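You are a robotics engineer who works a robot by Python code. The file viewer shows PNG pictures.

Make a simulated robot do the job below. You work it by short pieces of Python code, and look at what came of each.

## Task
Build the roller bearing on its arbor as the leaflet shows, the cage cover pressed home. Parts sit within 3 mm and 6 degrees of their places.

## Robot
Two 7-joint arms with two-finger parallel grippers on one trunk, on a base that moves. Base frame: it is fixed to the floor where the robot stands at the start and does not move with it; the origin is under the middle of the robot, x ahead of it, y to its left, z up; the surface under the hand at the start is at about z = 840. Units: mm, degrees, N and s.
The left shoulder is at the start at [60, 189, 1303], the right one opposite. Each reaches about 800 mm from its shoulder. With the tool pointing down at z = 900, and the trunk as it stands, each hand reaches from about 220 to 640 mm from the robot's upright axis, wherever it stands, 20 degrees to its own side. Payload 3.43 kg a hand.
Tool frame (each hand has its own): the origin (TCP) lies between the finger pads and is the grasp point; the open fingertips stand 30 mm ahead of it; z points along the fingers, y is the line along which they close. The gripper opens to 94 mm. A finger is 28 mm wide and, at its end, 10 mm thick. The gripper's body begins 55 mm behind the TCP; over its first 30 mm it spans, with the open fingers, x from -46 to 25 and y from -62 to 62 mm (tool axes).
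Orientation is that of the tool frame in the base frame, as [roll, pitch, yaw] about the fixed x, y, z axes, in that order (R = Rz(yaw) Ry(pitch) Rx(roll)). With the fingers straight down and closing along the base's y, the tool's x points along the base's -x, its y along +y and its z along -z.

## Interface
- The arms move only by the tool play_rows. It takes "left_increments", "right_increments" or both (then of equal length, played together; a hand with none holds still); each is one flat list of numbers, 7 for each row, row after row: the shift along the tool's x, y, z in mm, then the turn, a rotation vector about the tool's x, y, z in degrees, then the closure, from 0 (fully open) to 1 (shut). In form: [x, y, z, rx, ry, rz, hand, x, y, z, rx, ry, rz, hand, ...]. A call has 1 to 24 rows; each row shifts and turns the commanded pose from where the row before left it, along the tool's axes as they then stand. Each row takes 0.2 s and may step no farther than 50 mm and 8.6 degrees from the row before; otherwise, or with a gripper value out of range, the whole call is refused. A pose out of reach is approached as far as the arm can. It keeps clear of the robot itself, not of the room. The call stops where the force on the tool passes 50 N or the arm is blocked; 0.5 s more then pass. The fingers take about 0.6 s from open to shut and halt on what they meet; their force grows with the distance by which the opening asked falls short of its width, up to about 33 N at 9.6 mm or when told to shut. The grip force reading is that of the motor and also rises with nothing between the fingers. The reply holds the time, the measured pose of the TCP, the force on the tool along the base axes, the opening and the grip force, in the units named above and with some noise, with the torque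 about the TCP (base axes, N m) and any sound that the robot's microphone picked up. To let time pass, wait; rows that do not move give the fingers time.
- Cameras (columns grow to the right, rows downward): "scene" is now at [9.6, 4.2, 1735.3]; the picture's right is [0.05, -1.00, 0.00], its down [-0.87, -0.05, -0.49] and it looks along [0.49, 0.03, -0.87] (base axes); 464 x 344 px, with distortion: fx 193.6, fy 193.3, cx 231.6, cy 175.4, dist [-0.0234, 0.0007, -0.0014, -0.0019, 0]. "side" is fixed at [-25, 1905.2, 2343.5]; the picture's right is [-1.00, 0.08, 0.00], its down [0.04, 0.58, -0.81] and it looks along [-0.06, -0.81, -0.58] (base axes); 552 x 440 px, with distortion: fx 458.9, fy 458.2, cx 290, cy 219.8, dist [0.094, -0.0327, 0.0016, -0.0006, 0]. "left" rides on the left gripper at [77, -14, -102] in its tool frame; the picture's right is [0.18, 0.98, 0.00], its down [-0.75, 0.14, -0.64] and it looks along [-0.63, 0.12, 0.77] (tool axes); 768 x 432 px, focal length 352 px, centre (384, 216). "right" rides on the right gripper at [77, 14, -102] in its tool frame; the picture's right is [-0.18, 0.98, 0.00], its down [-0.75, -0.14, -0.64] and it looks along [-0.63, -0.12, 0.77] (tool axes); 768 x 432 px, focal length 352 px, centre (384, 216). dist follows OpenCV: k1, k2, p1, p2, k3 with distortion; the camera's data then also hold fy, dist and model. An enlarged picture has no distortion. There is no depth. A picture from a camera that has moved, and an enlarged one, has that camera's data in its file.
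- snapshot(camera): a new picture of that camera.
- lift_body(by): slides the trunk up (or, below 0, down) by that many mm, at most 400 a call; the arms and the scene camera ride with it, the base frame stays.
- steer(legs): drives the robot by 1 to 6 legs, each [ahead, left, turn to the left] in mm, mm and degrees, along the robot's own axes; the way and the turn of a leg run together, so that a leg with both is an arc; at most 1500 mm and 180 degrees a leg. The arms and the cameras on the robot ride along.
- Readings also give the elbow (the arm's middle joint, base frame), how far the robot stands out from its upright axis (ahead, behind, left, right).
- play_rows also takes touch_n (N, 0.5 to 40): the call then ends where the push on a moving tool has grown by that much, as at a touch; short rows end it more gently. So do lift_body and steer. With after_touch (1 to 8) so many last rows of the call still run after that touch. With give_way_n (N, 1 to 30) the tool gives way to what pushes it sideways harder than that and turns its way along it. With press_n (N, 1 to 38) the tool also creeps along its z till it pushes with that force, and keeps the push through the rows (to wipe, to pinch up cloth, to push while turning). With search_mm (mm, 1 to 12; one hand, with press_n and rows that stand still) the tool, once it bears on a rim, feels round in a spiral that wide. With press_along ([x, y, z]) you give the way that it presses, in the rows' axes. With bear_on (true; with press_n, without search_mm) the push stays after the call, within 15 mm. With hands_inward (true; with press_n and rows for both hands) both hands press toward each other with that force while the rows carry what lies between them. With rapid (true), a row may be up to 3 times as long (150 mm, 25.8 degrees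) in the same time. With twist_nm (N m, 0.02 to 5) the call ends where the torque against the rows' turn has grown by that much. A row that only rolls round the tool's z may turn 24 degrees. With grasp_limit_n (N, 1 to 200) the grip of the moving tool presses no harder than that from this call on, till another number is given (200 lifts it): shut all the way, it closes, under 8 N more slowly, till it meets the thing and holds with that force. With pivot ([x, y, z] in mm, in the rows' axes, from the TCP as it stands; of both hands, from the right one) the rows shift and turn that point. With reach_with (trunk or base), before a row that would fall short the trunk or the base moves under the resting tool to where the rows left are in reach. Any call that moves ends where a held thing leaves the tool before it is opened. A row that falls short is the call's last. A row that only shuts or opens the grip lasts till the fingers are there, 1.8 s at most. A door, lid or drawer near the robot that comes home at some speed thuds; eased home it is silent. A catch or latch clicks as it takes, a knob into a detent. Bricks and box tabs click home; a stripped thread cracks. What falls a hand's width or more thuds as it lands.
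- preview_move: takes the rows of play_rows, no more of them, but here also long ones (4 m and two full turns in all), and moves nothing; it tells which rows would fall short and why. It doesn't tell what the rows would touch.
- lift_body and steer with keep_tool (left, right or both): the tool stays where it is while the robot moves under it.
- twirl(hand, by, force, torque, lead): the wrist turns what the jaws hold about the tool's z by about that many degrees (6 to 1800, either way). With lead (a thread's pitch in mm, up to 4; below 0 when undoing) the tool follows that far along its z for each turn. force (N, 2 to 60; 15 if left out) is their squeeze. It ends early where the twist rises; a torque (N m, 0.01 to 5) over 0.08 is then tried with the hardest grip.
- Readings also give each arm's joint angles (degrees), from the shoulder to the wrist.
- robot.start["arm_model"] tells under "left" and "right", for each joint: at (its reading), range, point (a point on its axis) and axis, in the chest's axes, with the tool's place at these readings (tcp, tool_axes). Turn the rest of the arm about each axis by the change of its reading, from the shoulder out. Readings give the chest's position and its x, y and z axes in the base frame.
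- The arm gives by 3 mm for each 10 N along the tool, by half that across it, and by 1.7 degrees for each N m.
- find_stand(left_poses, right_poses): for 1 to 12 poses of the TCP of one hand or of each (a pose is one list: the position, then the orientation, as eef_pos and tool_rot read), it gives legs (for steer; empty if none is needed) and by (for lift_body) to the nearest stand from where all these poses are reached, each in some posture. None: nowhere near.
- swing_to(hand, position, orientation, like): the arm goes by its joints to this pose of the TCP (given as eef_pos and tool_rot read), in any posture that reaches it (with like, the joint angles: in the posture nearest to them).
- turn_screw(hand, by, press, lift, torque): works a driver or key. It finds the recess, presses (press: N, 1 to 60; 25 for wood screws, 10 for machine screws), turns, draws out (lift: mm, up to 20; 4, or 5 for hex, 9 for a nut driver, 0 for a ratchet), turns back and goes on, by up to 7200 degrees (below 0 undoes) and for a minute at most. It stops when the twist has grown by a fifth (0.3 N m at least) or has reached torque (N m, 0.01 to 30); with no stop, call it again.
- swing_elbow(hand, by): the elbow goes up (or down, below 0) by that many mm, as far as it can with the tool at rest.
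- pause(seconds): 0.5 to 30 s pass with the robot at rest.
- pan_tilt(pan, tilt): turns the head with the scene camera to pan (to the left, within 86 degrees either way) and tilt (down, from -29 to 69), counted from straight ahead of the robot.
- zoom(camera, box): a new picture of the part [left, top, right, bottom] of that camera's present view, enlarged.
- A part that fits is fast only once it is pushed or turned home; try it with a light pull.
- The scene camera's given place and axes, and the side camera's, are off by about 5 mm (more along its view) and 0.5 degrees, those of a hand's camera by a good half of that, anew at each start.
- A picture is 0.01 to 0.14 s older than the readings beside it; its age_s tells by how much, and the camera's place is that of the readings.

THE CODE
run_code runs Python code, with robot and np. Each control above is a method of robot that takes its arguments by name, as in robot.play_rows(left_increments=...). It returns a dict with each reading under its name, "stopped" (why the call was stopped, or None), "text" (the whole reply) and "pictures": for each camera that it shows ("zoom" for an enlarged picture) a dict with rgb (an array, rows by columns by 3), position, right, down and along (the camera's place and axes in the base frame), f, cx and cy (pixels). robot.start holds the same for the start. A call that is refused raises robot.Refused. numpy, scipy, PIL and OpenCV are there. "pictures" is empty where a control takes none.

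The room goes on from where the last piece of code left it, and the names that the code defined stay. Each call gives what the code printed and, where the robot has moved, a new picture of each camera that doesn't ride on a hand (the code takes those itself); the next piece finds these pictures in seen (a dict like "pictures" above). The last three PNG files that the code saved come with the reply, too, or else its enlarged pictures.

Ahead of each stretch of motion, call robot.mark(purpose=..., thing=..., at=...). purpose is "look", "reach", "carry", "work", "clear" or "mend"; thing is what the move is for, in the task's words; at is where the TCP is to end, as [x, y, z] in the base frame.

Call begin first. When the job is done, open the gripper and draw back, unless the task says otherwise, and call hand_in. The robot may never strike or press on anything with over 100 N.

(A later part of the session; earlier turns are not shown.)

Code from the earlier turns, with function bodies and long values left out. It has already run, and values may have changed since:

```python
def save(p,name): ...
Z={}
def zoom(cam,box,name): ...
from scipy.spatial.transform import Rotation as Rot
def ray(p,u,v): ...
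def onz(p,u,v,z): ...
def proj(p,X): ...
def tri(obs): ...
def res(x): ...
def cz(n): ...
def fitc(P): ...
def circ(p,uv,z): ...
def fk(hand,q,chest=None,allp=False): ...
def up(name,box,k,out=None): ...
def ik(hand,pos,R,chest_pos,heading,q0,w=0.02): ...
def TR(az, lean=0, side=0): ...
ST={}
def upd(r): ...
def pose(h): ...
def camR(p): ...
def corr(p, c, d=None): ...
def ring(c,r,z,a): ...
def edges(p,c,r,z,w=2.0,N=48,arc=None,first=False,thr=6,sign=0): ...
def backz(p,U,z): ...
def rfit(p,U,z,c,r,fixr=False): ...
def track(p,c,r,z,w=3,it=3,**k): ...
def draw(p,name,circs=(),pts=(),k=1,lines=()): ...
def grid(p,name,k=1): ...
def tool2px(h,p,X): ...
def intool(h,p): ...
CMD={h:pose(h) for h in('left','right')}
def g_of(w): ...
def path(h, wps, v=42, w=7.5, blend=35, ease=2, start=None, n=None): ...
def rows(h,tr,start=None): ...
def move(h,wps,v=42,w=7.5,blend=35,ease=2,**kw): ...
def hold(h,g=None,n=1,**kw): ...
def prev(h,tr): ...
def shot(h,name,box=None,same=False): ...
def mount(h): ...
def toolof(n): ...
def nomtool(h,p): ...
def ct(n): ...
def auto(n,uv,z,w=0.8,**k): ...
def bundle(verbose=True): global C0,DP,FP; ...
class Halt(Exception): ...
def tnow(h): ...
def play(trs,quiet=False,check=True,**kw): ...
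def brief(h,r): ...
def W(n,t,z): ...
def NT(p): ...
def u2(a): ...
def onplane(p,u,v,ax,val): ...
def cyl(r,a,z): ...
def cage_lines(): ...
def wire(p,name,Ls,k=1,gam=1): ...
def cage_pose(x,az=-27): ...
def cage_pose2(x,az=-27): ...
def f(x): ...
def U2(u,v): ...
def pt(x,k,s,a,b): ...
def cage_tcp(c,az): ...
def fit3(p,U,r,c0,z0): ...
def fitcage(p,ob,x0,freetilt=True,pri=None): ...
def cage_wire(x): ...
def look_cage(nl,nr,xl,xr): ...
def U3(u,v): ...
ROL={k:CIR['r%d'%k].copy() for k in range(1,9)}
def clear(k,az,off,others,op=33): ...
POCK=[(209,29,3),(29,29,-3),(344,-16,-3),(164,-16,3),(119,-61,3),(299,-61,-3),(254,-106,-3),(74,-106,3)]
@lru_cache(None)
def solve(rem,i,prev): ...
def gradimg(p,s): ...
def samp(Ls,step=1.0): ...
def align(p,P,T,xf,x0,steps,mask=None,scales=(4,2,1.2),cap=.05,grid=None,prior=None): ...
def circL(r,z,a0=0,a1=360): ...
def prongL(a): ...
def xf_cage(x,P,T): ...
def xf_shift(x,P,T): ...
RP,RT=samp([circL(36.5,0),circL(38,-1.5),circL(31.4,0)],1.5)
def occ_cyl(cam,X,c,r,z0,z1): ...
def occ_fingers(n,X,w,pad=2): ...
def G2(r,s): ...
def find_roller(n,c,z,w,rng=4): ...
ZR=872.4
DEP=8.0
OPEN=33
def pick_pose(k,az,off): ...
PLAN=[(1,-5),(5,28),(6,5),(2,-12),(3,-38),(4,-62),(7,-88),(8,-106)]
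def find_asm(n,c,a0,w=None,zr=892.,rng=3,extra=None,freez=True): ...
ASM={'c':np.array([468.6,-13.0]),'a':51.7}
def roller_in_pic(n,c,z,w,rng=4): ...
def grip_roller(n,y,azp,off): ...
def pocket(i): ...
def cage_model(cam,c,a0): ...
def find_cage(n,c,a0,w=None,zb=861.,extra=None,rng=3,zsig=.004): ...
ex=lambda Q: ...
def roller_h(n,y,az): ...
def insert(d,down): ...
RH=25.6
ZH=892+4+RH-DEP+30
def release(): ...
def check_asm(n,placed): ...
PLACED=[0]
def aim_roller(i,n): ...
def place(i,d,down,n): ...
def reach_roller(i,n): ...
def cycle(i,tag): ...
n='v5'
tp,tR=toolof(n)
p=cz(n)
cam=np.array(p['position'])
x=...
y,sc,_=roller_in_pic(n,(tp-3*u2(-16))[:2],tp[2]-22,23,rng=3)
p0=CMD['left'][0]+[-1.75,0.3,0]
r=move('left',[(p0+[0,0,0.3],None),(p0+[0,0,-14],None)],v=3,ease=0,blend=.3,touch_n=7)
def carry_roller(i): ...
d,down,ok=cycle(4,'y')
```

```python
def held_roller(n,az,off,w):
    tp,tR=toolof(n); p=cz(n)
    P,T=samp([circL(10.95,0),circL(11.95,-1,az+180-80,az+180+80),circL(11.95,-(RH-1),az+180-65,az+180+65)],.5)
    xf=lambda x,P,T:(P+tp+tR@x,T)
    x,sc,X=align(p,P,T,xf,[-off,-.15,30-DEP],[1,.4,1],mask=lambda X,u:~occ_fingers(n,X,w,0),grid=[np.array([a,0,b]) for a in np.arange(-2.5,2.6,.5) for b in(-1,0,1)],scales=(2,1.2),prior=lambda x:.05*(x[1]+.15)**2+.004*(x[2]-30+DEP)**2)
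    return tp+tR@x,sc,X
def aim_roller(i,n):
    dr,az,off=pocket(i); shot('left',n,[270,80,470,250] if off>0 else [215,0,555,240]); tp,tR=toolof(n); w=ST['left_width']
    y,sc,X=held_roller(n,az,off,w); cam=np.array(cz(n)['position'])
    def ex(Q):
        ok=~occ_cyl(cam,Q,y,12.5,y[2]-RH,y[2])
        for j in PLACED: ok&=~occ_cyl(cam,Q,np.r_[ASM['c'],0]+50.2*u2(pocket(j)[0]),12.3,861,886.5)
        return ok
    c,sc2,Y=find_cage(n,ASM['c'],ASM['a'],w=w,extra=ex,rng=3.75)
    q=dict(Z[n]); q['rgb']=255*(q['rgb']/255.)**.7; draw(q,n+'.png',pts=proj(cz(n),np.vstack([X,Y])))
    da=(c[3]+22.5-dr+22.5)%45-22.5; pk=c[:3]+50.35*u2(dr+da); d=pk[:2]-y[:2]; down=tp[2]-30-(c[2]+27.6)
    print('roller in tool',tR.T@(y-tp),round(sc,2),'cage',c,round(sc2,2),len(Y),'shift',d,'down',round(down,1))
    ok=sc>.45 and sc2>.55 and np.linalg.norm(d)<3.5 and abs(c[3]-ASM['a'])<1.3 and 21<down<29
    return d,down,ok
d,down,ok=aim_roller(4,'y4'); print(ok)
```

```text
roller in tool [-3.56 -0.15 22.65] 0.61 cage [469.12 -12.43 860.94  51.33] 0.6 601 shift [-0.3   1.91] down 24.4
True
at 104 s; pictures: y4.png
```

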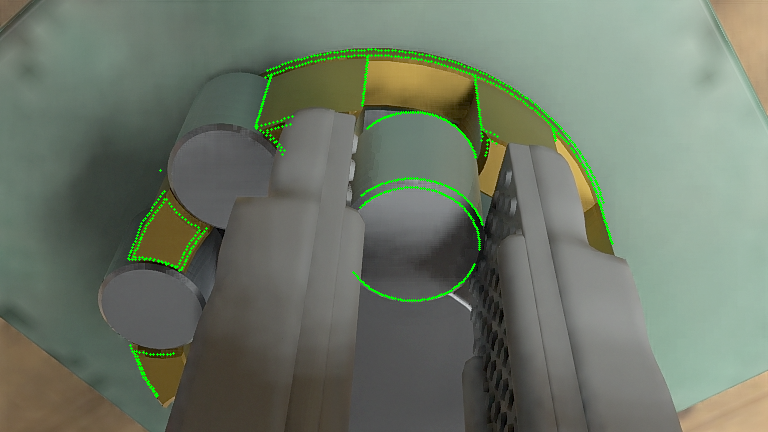

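```python
place(4,d*0.9,down,'y5'); d,down,ok=cycle(5,'z'); print(ok)
```

```text
left t 105.1 pos [444.   34.4 919.3] err [0.66 0.   0.06] [ 0.09  0.05 -0.01] F [-0.1, 0.4, -0.7] M [0.04, 0.03, -0.01] w 22.6 gf 33.1 q [-30.8, 34.1, 29.3, 115.9, -3.8, 0.8, -11.9]
roller 4 [696.19 204.66 871.56] 0.66 expected [694.96 203.09] tcp [696.09 200.15 911.58]
cage [469.2  -13.91 861.56  52.07] 0.7 ring [470.19 -12.8  892.12] 0.82
grip 23.0 32.8 d [  1.5    1.86 -18.  ]
left t 114.1 pos [495.6 -60.  944.2] err [-0.15  0.07  0.6 ] [0.17 0.1  0.03] F [-0.6, 0.4, -1.0] M [-0.02, 0.0, 0.0] w 23.0 gf 32.6 q [-35.0, 40.1, 21.9, 96.8, 0.0, 21.2, -11.0]
roller in tool [ 3.01 -0.21 22.6 ] 0.67 cage [470.41 -14.08 861.91  52.34] 0.62 438 shift [ 1.06 -0.08] down 24.6
True
at 114 s; pictures: scene, side, z1.png, z2.png, z3.png
```

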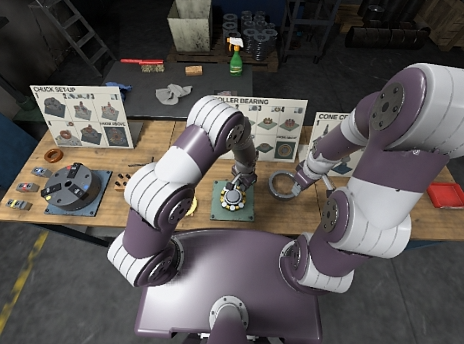

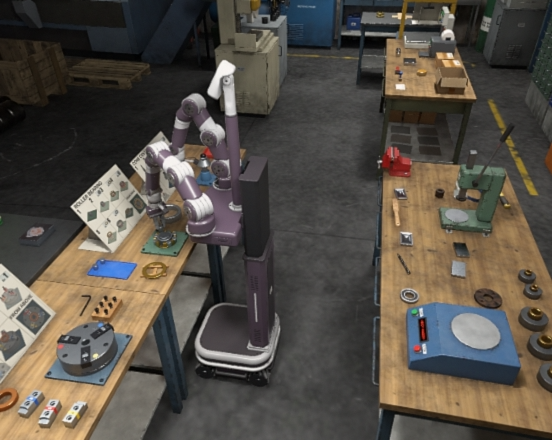

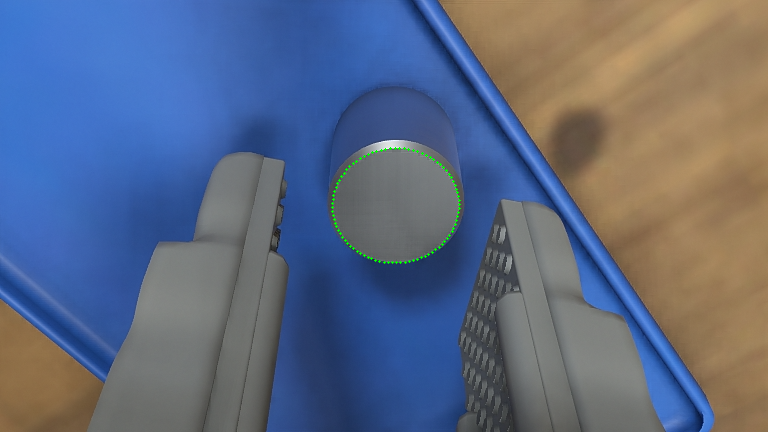

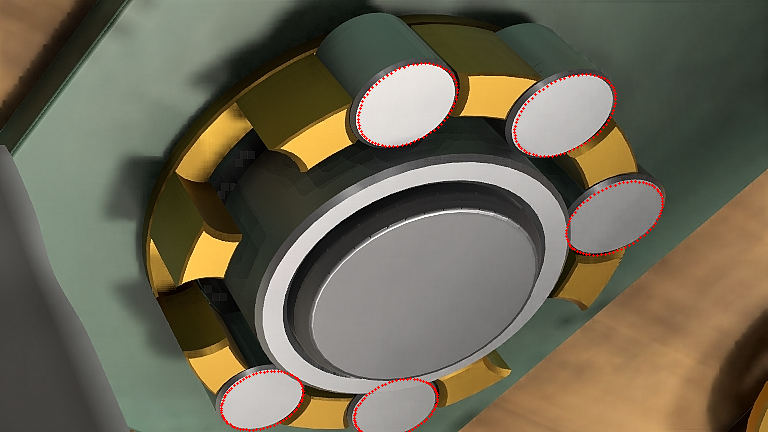

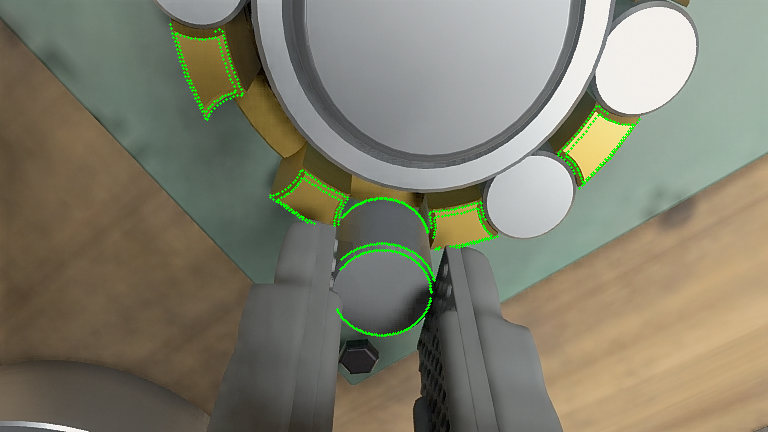

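```python
place(5,d*0.9,down,'z4'); d,down,ok=cycle(6,'aa'); print(ok)
```

```text
left t 115.5 pos [496.9 -59.  919.2] err [0.19 1.15 0.2 ] [0.17 0.1  0.03] F [0.9, 0.8, -1.6] M [0.0, -0.04, -0.01] w 23.0 gf 32.7 q [-34.9, 43.8, 22.9, 94.5, -0.2, 19.0, -10.8]
roller 7 [770.33 162.36 872.99] 0.63 expected [769.44 159.94] tcp [768.42 156.72 911.54]
Traceback (most recent call last):
  File "code77", line 2, in <module>
    place(5,d*0.9,down,'z4'); d,down,ok=cycle(6,'aa'); print(ok)
                                        ~~~~~^^^^^^^^
  File "code71", line 3, in cycle
    y=reach_roller(i,tag+'1'); check_asm(tag+'2',PLACED)
  File "code70", line 12, in reach_roller
    if sc<.65 or np.linalg.norm(y[:2]-ROL[k])>5.5: raise Halt('roller not where expected')
                                                   ^^^^^^^^^^^^^^^^^^^^^^^^^^^^^^^^^^^^^^^
Halt: roller not where expected
at 119 s; pictures: scene, side, aa1.png
```

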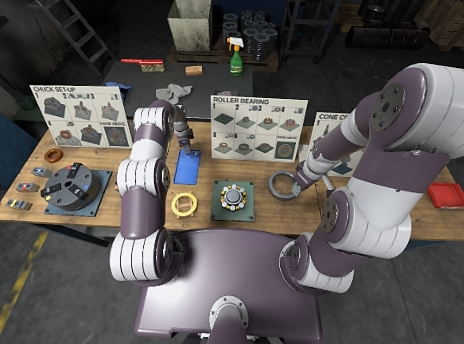

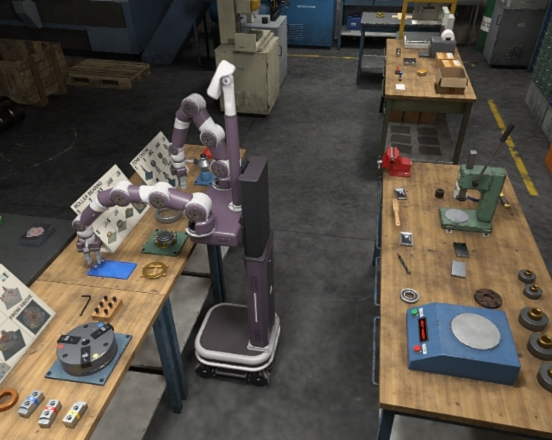

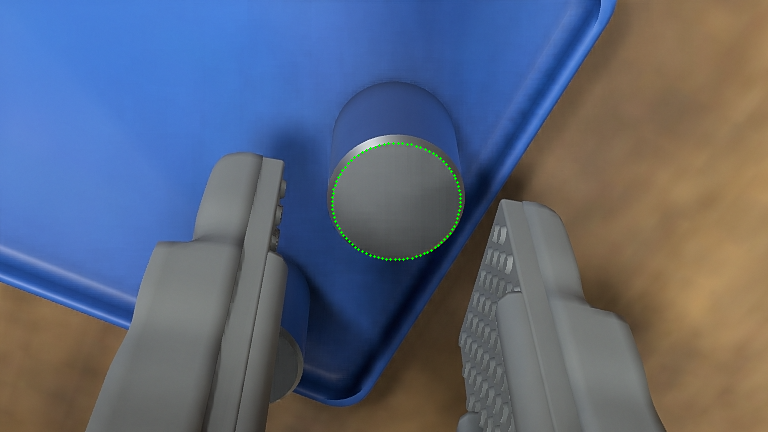

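```python
check_asm('aa2',PLACED)
grip_roller('aa1',np.array([770.3,161.9,872.3]),PLAN[6][1],POCK[6][2]); carry_roller(6); d,down,ok=aim_roller(6,'aa3'); print(ok)
```

```text
cage [469.09 -14.06 861.88  52.12] 0.69 ring [470.24 -12.53 891.91] 0.82
grip 23.2 33.1 d [  1.98   2.18 -17.24]
left t 124.3 pos [455.6 -65.1 944.3] err [ 0.21 -0.01  0.7 ] [-0.19  0.05  0.28] F [-0.2, -0.1, -1.4] M [0.02, -0.01, 0.01] w 23.1 gf 32.8 q [-40.2, 35.7, 26.8, 98.9, 0.4, 18.5, -50.8]
roller in tool [ 3.13 -0.37 22.35] 0.63 cage [468.51 -13.95 862.5   52.16] 0.64 460 shift [0.81 0.67] down 25.1
True
at 124 s; pictures: scene, side, aa2.png, aa3.png
```

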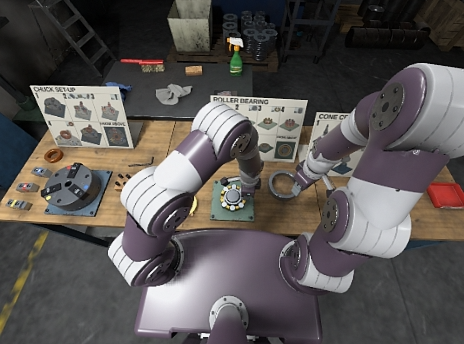

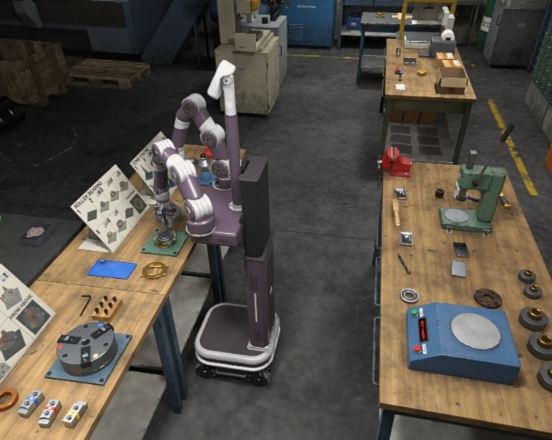

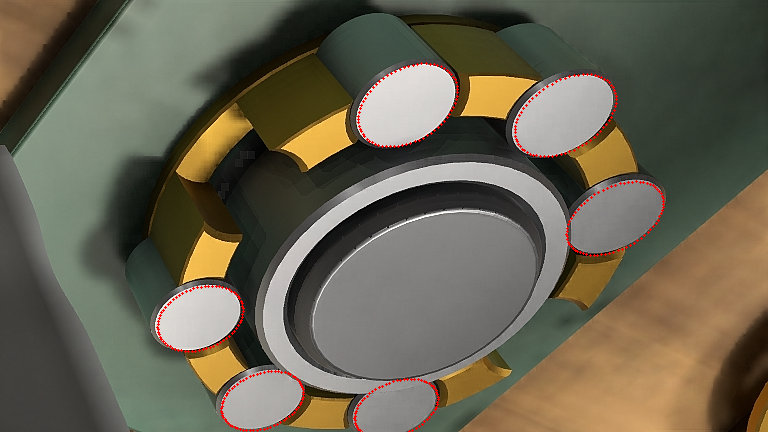

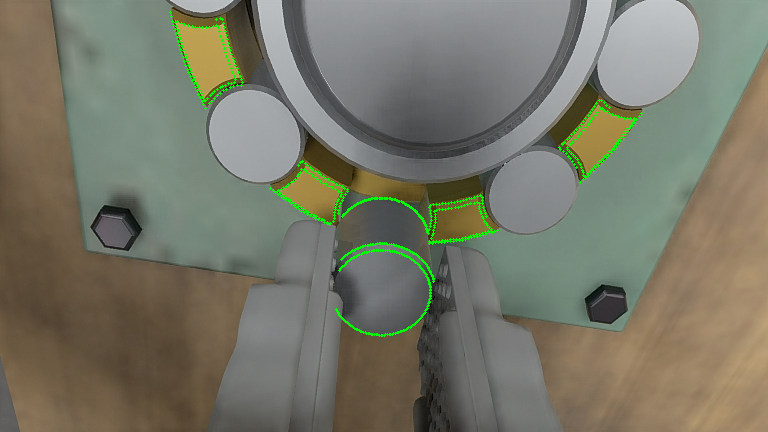

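```python
def reach_roller(i,n):
    k,azp=PLAN[i]; off=POCK[i][2]; g=pick_pose(k,azp,off)
    robot.mark(purpose="reach",thing="roller",at=list(g))
    p0,R0=CMD['left']; v=g-p0; v[2]=0; v/=np.linalg.norm(v)
    w1=p0+2*v; w1[2]=950; w2=g-8*v; w2[2]=936
    r=move('left',[(w1,R0),(w2,TR(azp)),(g+[0,0,16],TR(azp))],v=42,blend=16,quiet=True)
    shot('left',n,[300,60,470,230]); y,sc,X=roller_in_pic(n,ROL[k],ZR,OPEN,rng=5); draw(Z[n],n+'.png',pts=proj(cz(n),X))
    print('roller',k,y,round(sc,2),'expected',ROL[k],'tcp',toolof(n)[0])
    if sc<.5 or np.linalg.norm(y[:2]-ROL[k])>5.5: raise Halt('roller not where expected')
    return y
ROL[8]=ROL[8]+[0.7,1]
place(6,d*0.9-0.3*u2(254)[:2],down,'aa4'); d,down,ok=cycle(7,'bb'); print(ok)
```

```text
left t 125.8 pos [457.4 -64.3 933.6] err [ 1.2  -0.09 15.1 ] [-0.19  0.05  0.28] F [0.8, -0.2, -1.0] M [-0.01, -0.05, -0.01] w 23.1 gf 33.4 q [-40.1, 37.3, 27.4, 97.9, 0.3, 17.3, -50.8]
    ["stopped in row 5 (left hand): the force on the tool changed by as much as was asked; the commanded pose now lies on the row's line, as far along as the tool got"]
Traceback (most recent call last):
  File "code79", line 13, in <module>
    place(6,d*0.9-0.3*u2(254)[:2],down,'aa4'); d,down,ok=cycle(7,'bb'); print(ok)
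    ~~~~~^^^^^^^^^^^^^^^^^^^^^^^^^^^^^^^^^^^^
  File "code69", line 5, in place
    shot('left',n,[270,80,470,250]); shot('right',n+'r',[505,110,665,250]); raise Halt('touch at insert')
                                                                            ^^^^^^^^^^^^^^^^^^^^^^^^^^^^^
Halt: touch at insert
at 126 s; pictures: scene, side, aa4.png, aa4r.png
```

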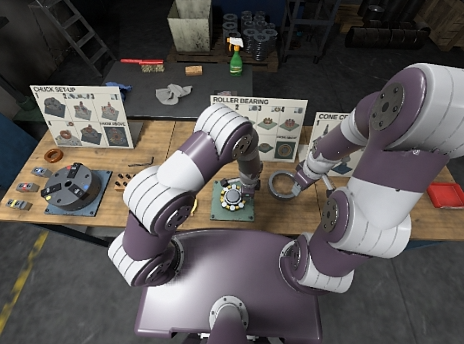

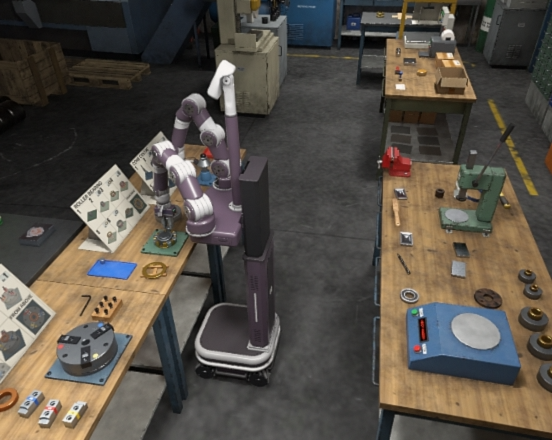

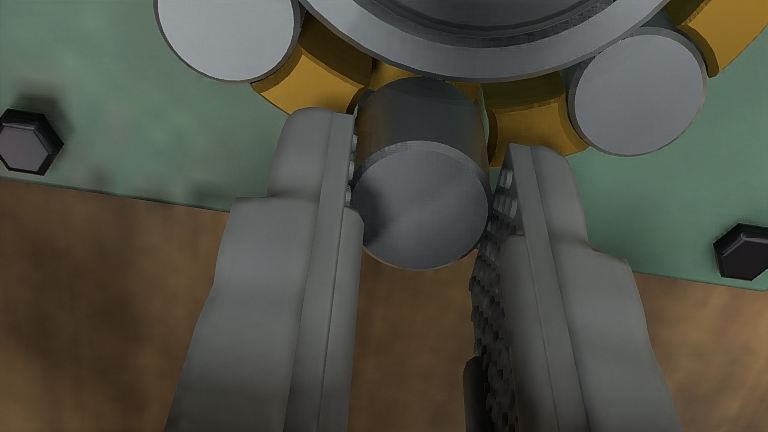

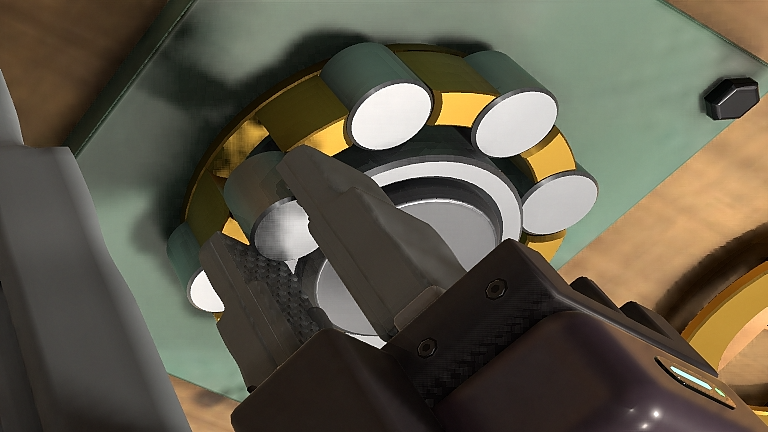

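```python
d,down,ok=aim_roller(6,'aa5')
n='aa5'; tp,tR=toolof(n); p=cz(n); cam=np.array(p['position'])
x,sc1,X=align(p,RP,RT,xf_shift,[470,-13,892],[1,1,1],mask=lambda X,u:~occ_cyl(cam,X,[470,-13],28.5,892,898),grid=[np.r_[d_,0] for d_ in G2(3,.75)],scales=(3,1.5),prior=lambda x:.002*(x[2]-892)**2)
y,sc,_=held_roller(n,-106,-3,23); print(x,y,np.linalg.norm(y[:2]-x[:2]),tp,'radial',d@u2(254)[:2],'tang',d@u2(344)[:2])
shot('left','aa6',[335,95,440,165]); wire(Z['aa6'],'aa6.png',[],gam=.55)
```

```text
roller in tool [ 3.05 -0.34 22.45] 0.65 cage [469.69 -12.68 861.68  52.85] 0.61 373 shift [0.87 1.14] down 14.0
[470.34 -12.81 892.28] [456.08 -62.52 910.87] 51.712715697044096 [455.64 -65.48 933.3 ] radial -1.3347800647796253 tang 0.5239479692202829
at 126 s; pictures: aa5.png, aa6.png
```

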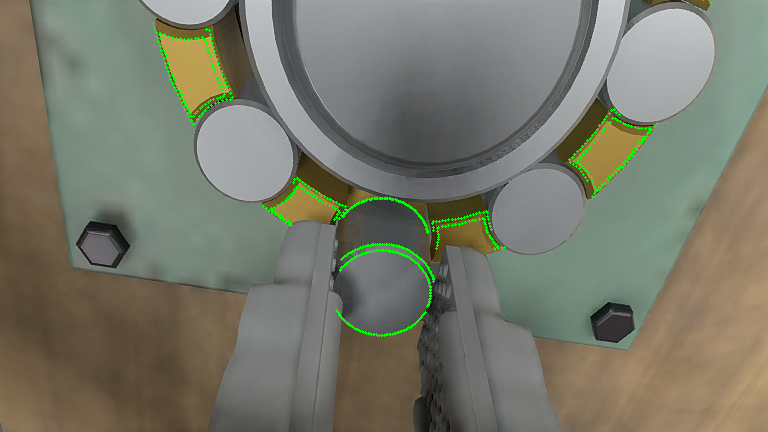

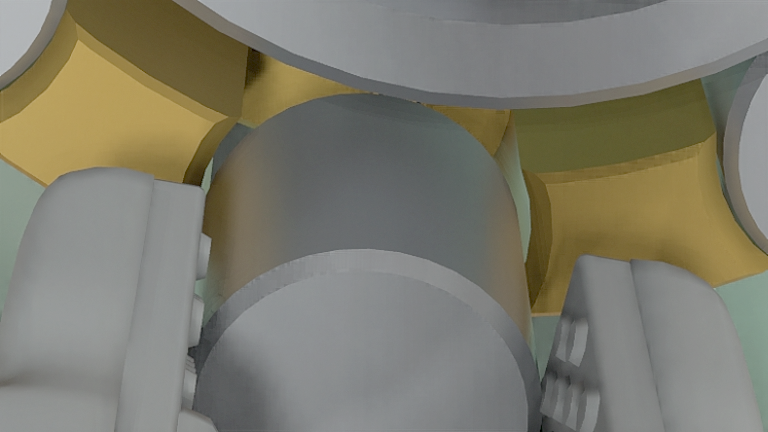

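```python
CMD['left']=(np.array([456.4,-64.5,933.3]),TR(pocket(6)[1]))
p0=CMD['left'][0]+[0.8,1.2,0]
r=move('left',[(p0+[0,0,0.3],None),(p0+[0,0,-14.2],None)],v=3,ease=0,blend=.3,touch_n=7)
if r['stopped']: raise Halt('touch')
release(); PLACED.append(6)
d,down,ok=cycle(7,'bb'); print(ok)
```

```text
left t 127.5 pos [456.9 -62.7 919.2] err [-0.3  0.6  0.1] [-0.19  0.05  0.28] F [-0.7, 0.4, -1.1] M [0.0, 0.01, 0.03] w 23.1 gf 33.2 q [-39.9, 39.3, 28.1, 96.8, 0.5, 15.7, -51.2]
roller 8 [750.4  119.91 871.12] 0.68 expected [748.91 120.18] tcp [749.55 122.89 910.22]
cage [469.72 -14.51 861.71  52.05] 0.69 ring [470.86 -13.   891.76] 0.8
grip 23.0 32.8 d [  1.68  -0.1  -17.1 ]
left t 136.5 pos [482.6  37.  943.9] err [-1.07 -0.48  0.3 ] [-0.03 -0.1   0.05] F [1.0, 0.1, -1.5] M [0.01, -0.01, -0.04] w 23.0 gf 33.1 q [-25.3, 27.4, 34.3, 108.0, -0.6, 10.2, -65.0]
roller in tool [-1.66 -0.39 21.7 ] 0.65 cage [469.48 -11.67 861.97  52.26] 0.62 511 shift [1.89 1.1 ] down 24.3
True
at 136 s; pictures: scene, side, bb1.png, bb2.png, bb3.png
```

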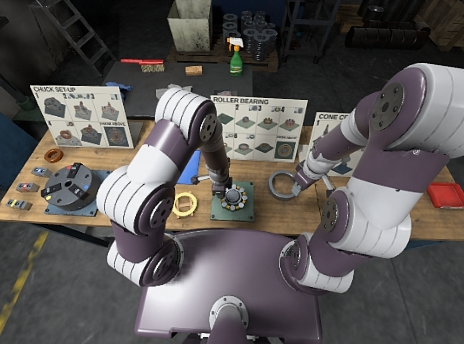

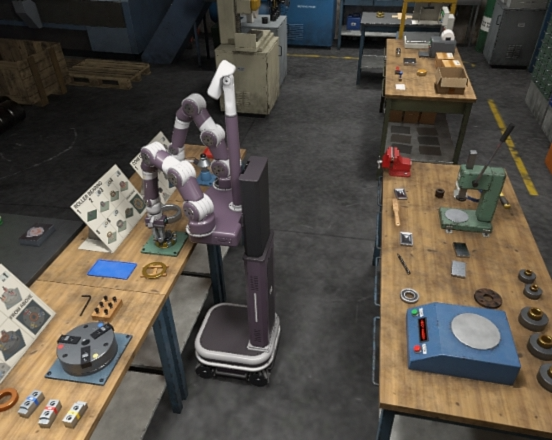

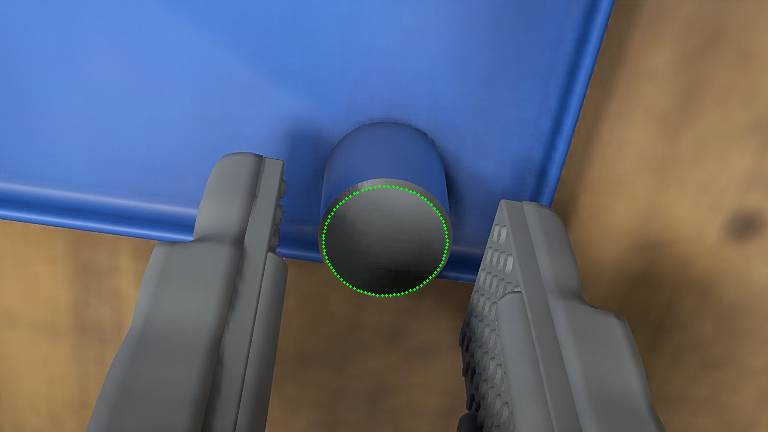

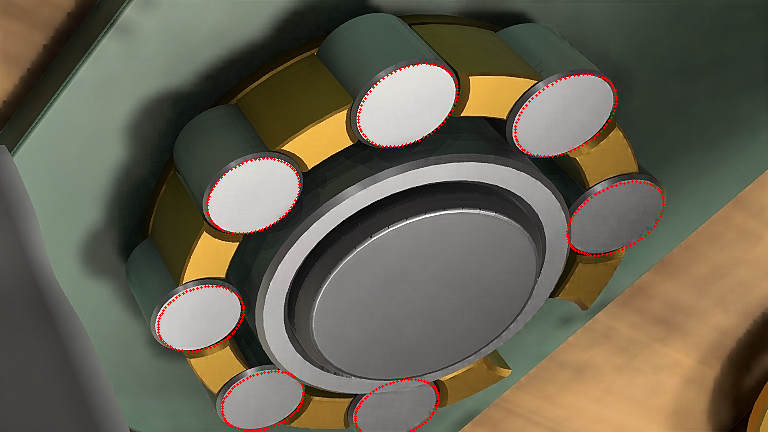

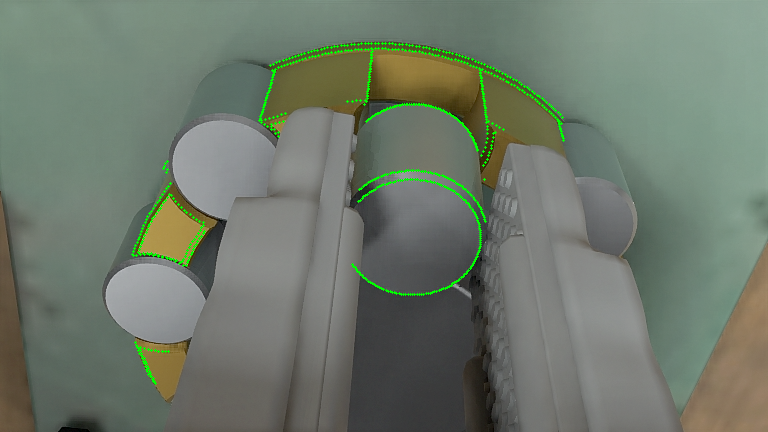

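```python
place(7,d*0.85,down,'bb4')
shot('left','bb5',[270,80,470,250]); shot('right','bb6',[660,140,768,260]); shot('scene','bb7',[165,188,205,222])
```

```text
left t 137.8 pos [483.9  38.9 919.3] err [-1.37  0.49 -0.04] [0.22 0.04 0.25] F [0.6, 0.7, -0.5] M [0.04, -0.03, -0.02] w 23.0 gf 32.6 q [-25.0, 31.5, 35.7, 105.3, -1.2, 7.5, -64.7]
at 138 s; pictures: scene, side, bb5.png, bb6.png, bb7.png
```

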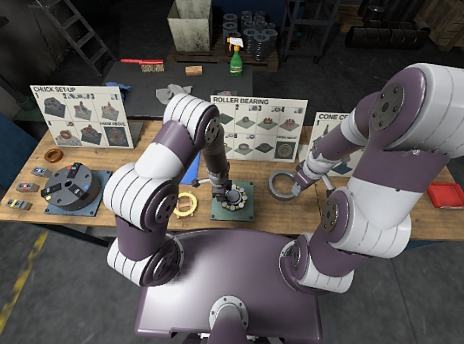

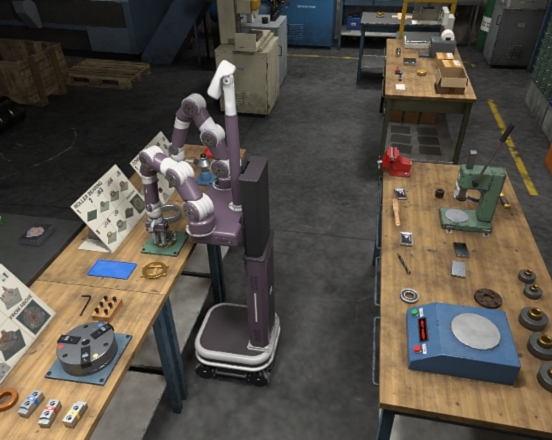

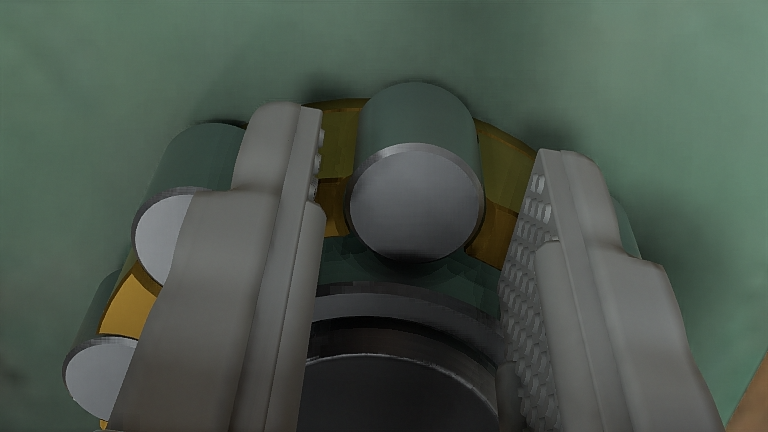

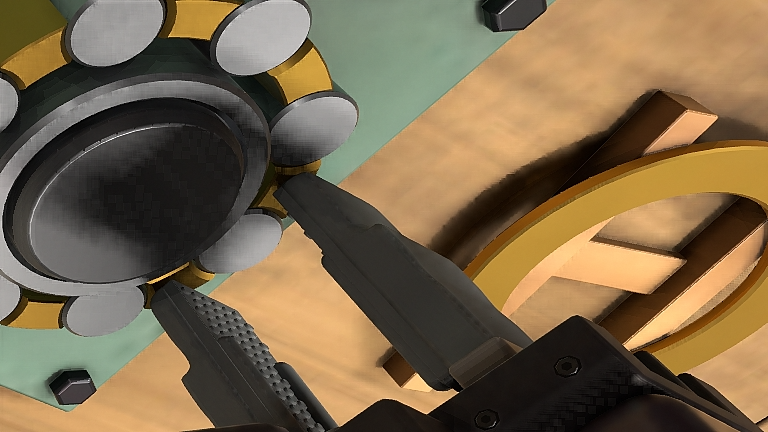

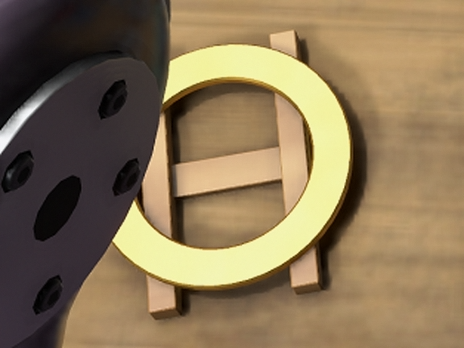

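```python
for z in (857,859,861):
    print(z,circ(cz('c3'),[(197,290),(300,118),(440,70),(556,160),(480,312),(310,390)],z)[:2],circ(cz('a3'),[(287,140),(385,57),(486,150),(390,233),(320,80),(460,210)],z)[:2])
print(tri([(cz('c3'),313,69),(cz('a3'),346,37)]),tri([(cz('c3'),237,402),(cz('a3'),324,222),(cz('g3'),334,97)]))
cv_=np.array([492.5,204.0,0]); g=cv_+46*u2(0)+[0,0,884]
robot.mark(purpose="reach",thing="cage cover",at=list(g))
p0,R0=CMD['left']
r=move('left',[(p0+[0,3,28],R0),(g+[-3,-8,45],TR(-90)),(g+[0,0,18],TR(-90))],v=38,blend=16)
shot('left','cc1',[130,0,470,260]); check_asm('cc2',PLACED)
```

```text
857 (array([491.4 , 203.74]), np.float64(111.32993750235433)) (array([492.95, 202.8 ]), np.float64(111.1294610161235))
859 (array([490.34, 202.49]), np.float64(110.81735660212938)) (array([491.77, 202.77]), np.float64(110.51703350228617))
861 (array([489.29, 201.25]), np.float64(110.30477570189903)) (array([490.58, 202.75]), np.float64(109.90460598846227))
(array([430.4 , 173.48, 855.97]), [0.46124897481985244, 0.4612489748197847]) (array([549.01, 171.51, 854.69]), [0.8207651455167209, 0.5936335884008394, 0.9923584579252057])
left t 140.5 pos [537.6 204.6 902.3] err [-0.9  0.6  0.3] [ 0.   0.  -0.1] F [-0.3, 0.3, 0.4] M [-0.02, -0.03, 0.03] w 32.9 gf 0.1 q [8.2, 33.3, 37.5, 106.3, 0.2, 2.9, -84.0]
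cage [468.03 -13.21 862.29  52.05] 0.69 ring [469.19 -11.65 892.24] 0.79
at 140 s; pictures: scene, side, cc1.png, cc2.png
```

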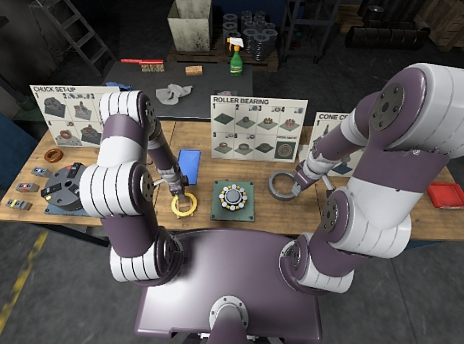

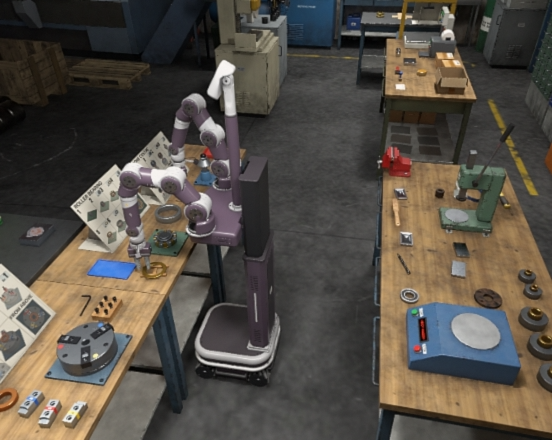

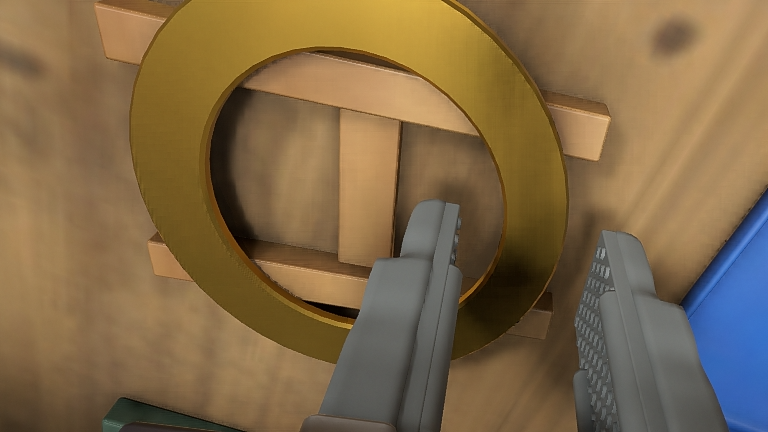

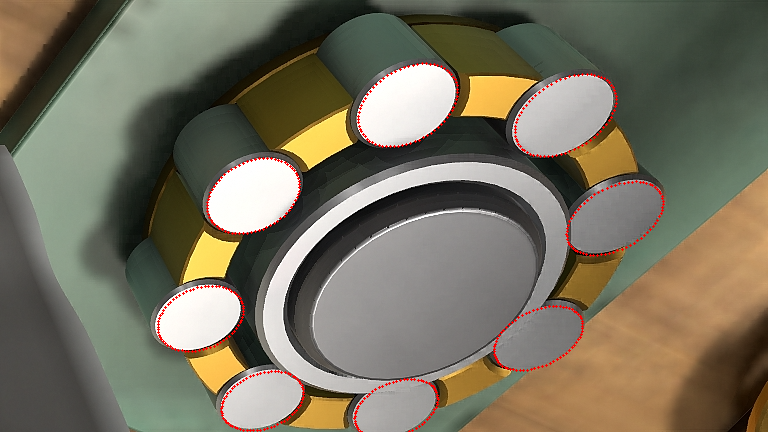

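```python
p=cz('cc1')
for z in (857,859,861):
    a=auto('cc1',[(131,120),(175,12),(530,80),(567,200),(520,318),(300,355),(190,275)],z,w=1)
    b=auto('cc1',[(200,160),(240,72),(320,47),(440,85),(507,200),(475,292),(290,305),(220,235)],z,w=.8)
    print(z,a[0],2*a[1],len(a[2]),b[0],2*b[1],len(b[2]))
shot('left','cc3',[170,70,290,215]); shot('right','cc4',[660,150,768,265])
t=auto('c3',[(197,290),(300,118),(440,70),(556,160),(480,312),(310,390)],859,w=.8); print('c3',t[0],2*t[1])
t=auto('a3',[(287,140),(385,57),(486,150),(390,233),(320,80),(460,210)],859,w=.8); print('a3',t[0],2*t[1]); print(toolof('cc1')[0])
```

```text
857 [492.32 204.61] 110.71598801409226 30 [492.49 204.44] 79.37757168406931 32
859 [492.74 205.67] 109.19691910807484 28 [492.91 205.51] 78.26253131439586 32
861 [493.16 206.73] 107.6600272779956 29 [493.33 206.57] 77.1740978395457 32
c3 [490.9  202.95] 110.06065463450301
a3 [491.35 201.98] 110.33227344797703
[536.87 204.75 901.4 ]
at 140 s; pictures: cc3.png, cc4.png
```

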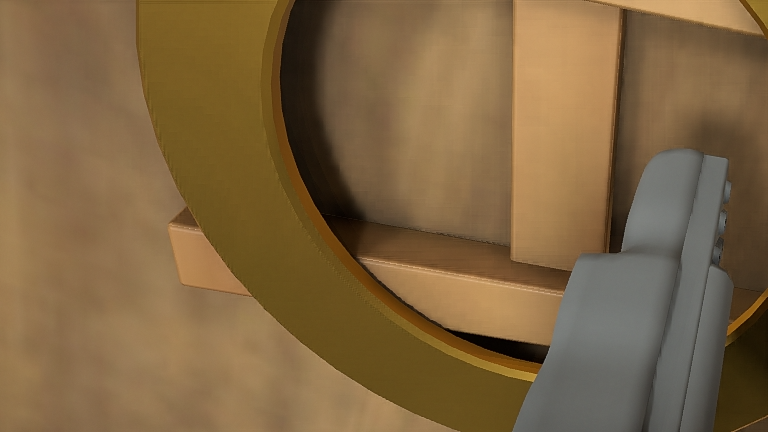

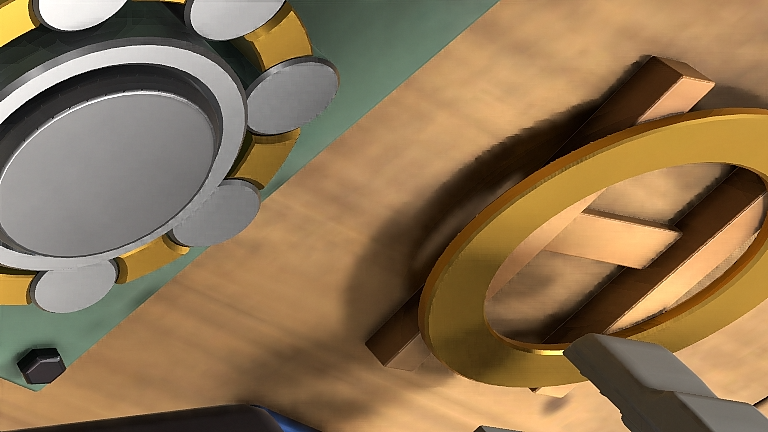

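```python
p=cz('cc3'); ZC=857.7; cc=np.array([492.5,204.9])
for nm,uv in (('top edge',[(260,80),(280,185),(350,285),(450,352),(530,380)]),('chamfer foot',[(272,80),(290,180),(357,278),(455,346),(533,373)]),('bottom',[(281,80),(297,172),(362,266),(458,335),(537,362)])):
    print(nm,[(dz,round(float(np.mean(np.linalg.norm(backz(p,np.array(uv,float),ZC-dz)[:,:2]-cc,axis=1))),2)) for dz in (0,.8,2,3,4,5)])
```

```text
top edge [(0, 39.36), (0.8, 39.91), (2, 40.74), (3, 41.43), (4, 42.13), (5, 42.84)]
chamfer foot [(0, 37.65), (0.8, 38.19), (2, 39.0), (3, 39.68), (4, 40.36), (5, 41.05)]
bottom [(0, 35.68), (0.8, 36.21), (2, 36.99), (3, 37.65), (4, 38.32), (5, 38.98)]
at 140 s; pictures: none, as the robot has not moved
```

```python
goal=np.r_[cc,0]+45.9*u2(0)+[0,0,882.1]; d=goal-toolof('cc1')[0]; p0=CMD['left'][0]; print(d)
r=move('left',[(p0+[d[0],d[1],-7],None,g_of(30)),(p0+d,None)],v=5,ease=0,blend=2,touch_n=5)
if r['stopped']: raise Halt('touch')
r=hold('left',1.0)
shot('left','dd1',[130,20,470,280]); shot('right','dd2',[660,150,768,265])
```

```text
[  1.53   0.15 -19.3 ]
left t 141.8 pos [540.2 205.6 883.5] err [0.17 1.45 0.8 ] [ 0.   0.  -0.2] F [1.7, 0.0, 0.1] M [0.04, 0.03, -0.02] w 29.9 gf 0.0 q [8.3, 35.2, 40.8, 102.0, -0.7, 2.2, -83.2]
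left t 142.3 pos [541.1 205.1 882. ] err [ 1.07  0.95 -0.7 ] [ 0.1  0.1 -0.2] F [1.3, -0.2, 0.0] M [0.04, 0.03, -0.04] w 19.3 gf 32.5 q [8.3, 35.4, 40.8, 101.7, -1.1, 2.1, -82.9]
    ['left_mean force: [0.7, -0.07, -0.2]', 'right_mean force: [-0.41, 0.24, 0.19]']
at 142 s; pictures: scene, side, dd1.png, dd2.png
```

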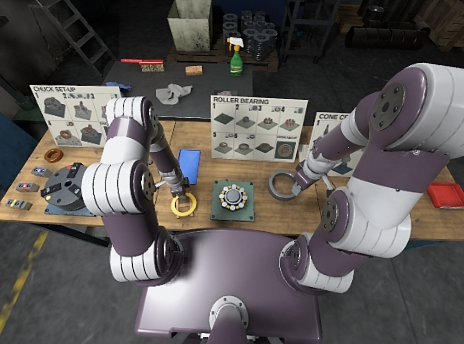

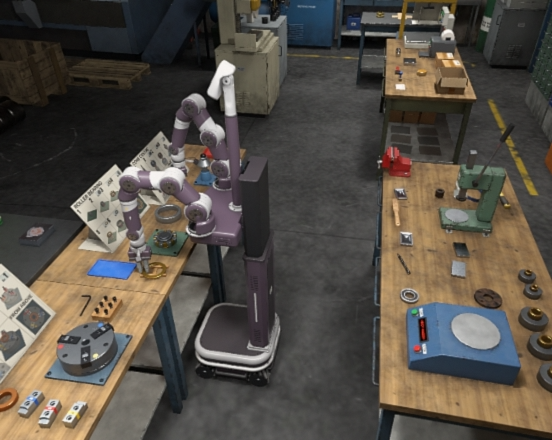

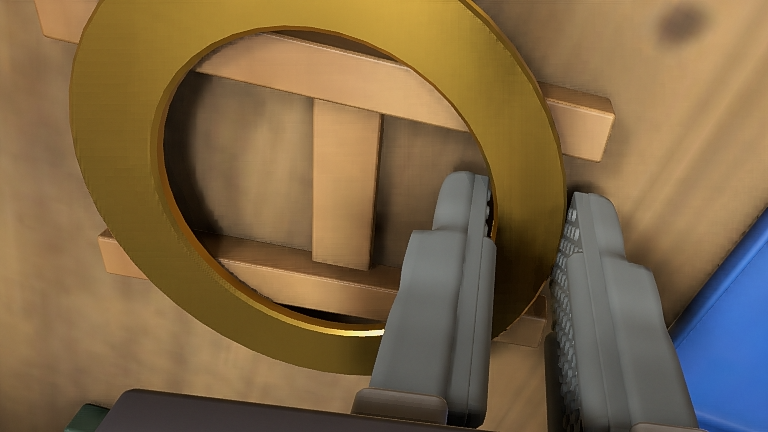

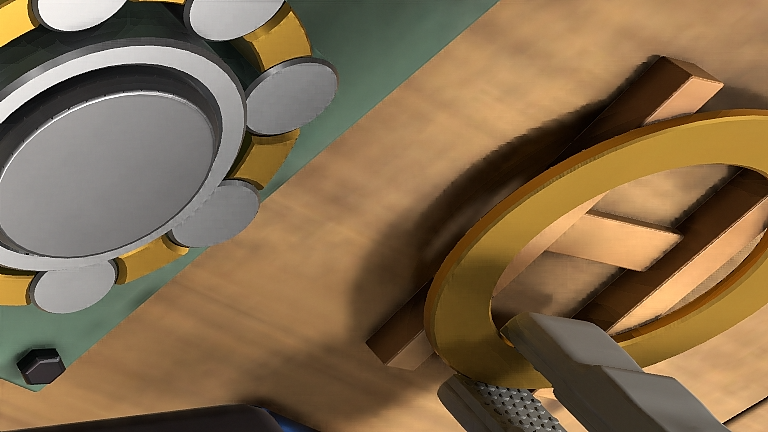

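```python
VP,VT=samp([circL(55.1,0),circL(39.4,0),circL(38.4,-1)],1.2)
def xf_tilt(x,P,T):
    R=Rot.from_rotvec(np.radians([x[3],x[4],0])).as_matrix(); return x[:3]+P@R.T,T@R.T
def find_cover(n,x0,w=None,rng=3,grid=None,extra=None):
    p=cz(n)
    def m(X,u):
        ok=np.ones(len(X),bool)
        if w is not None: ok&=~occ_fingers(n,X,w,1)
        if extra: ok&=extra(X)
        return ok
    return align(p,VP,VT,xf_tilt,x0,[1,1,1,1,1],mask=m,grid=grid or [np.r_[d,0,0,0] for d in G2(rng,.75)],scales=(4,2,1.2))
x,sc,X=find_cover('dd1',[492.5,205,857.7,0,0],19.3); tp,tR=toolof('dd1'); print(x,sc,'in tool',tR.T@(x[:3]-tp))
robot.mark(purpose="carry",thing="cage cover",at=[515,-13,930])
r=move('left',[(CMD['left'][0]+[0,-4,35],None)],v=15)
shot('left','dd3',[130,20,470,280]); tp,tR=toolof('dd3')
x0=np.r_[tp+tR@(toolof('dd1')[1].T@(x[:3]-toolof('dd1')[0])),0,0]
x2,sc,X=find_cover('dd3',x0,19.3,grid=[np.array([0,0,-46*np.radians(a),0,-a]) for a in np.arange(-1,12,.5)]); print(x2,sc,'in tool',tR.T@(x2[:3]-tp)); draw(Z['dd3'],'dd3.png',pts=proj(cz('dd3'),X))
```

```text
[493.72 205.71 858.29   0.09  -0.09] 0.7372989852492382 in tool [  1.79 -46.39  24.09]
left t 143.7 pos [538.2 200.3 918.5] err [-1.83  0.15  0.8 ] [-0.  -0.1 -0.2] F [-0.2, 0.1, -2.0] M [-0.01, -0.08, -0.02] w 19.3 gf 32.8 q [7.5, 29.0, 39.1, 106.3, -0.4, 5.5, -82.7]
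[492.61 202.69 893.64  -0.05  -0.22] 0.7614872463527725 in tool [  1.75 -46.39  24.04]
at 144 s; pictures: scene, side, dd3.png
```

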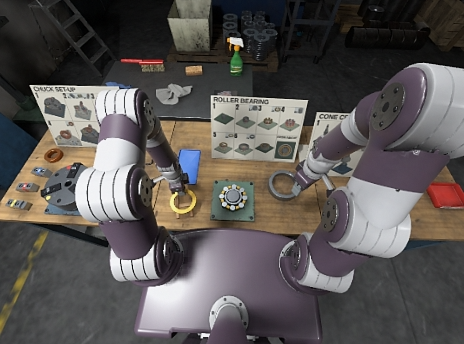

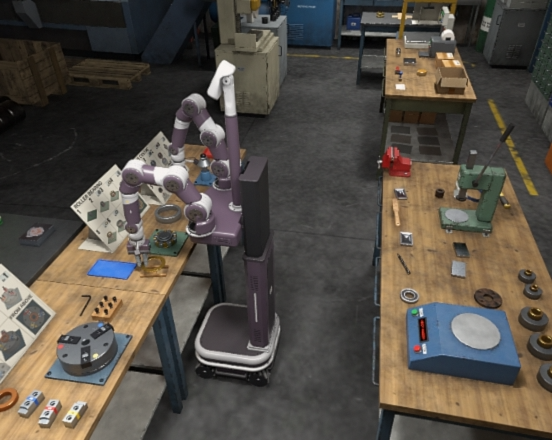

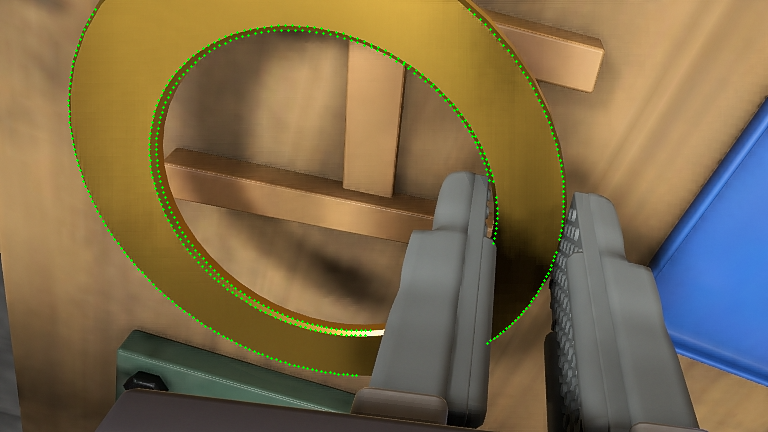

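```python
CT_=np.array([1.75,-46.4,24.04]); TH=7.6; RV=TR(-90,0,TH); nrm=-RV[:,2]; print(nrm)
def cover_target(ringc,zseat):
    th=np.radians(TH); u=np.r_[ringc[:2],zseat]+np.array([-55.1+55.1*np.cos(th),0,55.1*np.sin(th)])
    return u+5*nrm
ctg=cover_target([469.9,-12.8],886.9); fin=ctg-RV@CT_; print(fin,'inner tip z',(fin+RV@[0,-19.7,30])[2])
p0,R0=CMD['left']; hov=fin+[0,0,8]
robot.mark(purpose="carry",thing="cage cover",at=list(fin))
tr=path('left',[(p0+[-2,-30,32],R0),(hov+[0,12,17],RV),(hov+[0,0,5],RV)],v=38,blend=25)+[(hov+[0,0,1.5],RV,1.0),(hov,RV,1.0)]
r=play({'left':tr})
shot('left','ee1',[130,20,470,280]); shot('right','ee2',[505,110,665,250])
```

```text
[-0.13 -0.    0.99]
[511.57 -14.55 929.11] inner tip z 896.7670058043911
left t 146.7 pos [512.4 -13.8 937.2] err [0.83 0.75 0.09] [-0.1  0.3  0.1] F [-1.0, -0.7, -1.6] M [0.01, -0.08, -0.01] w 19.3 gf 33.3 q [-31.4, 26.2, 43.9, 91.9, -22.4, 13.8, -22.4]
at 147 s; pictures: scene, side, ee1.png, ee2.png
```

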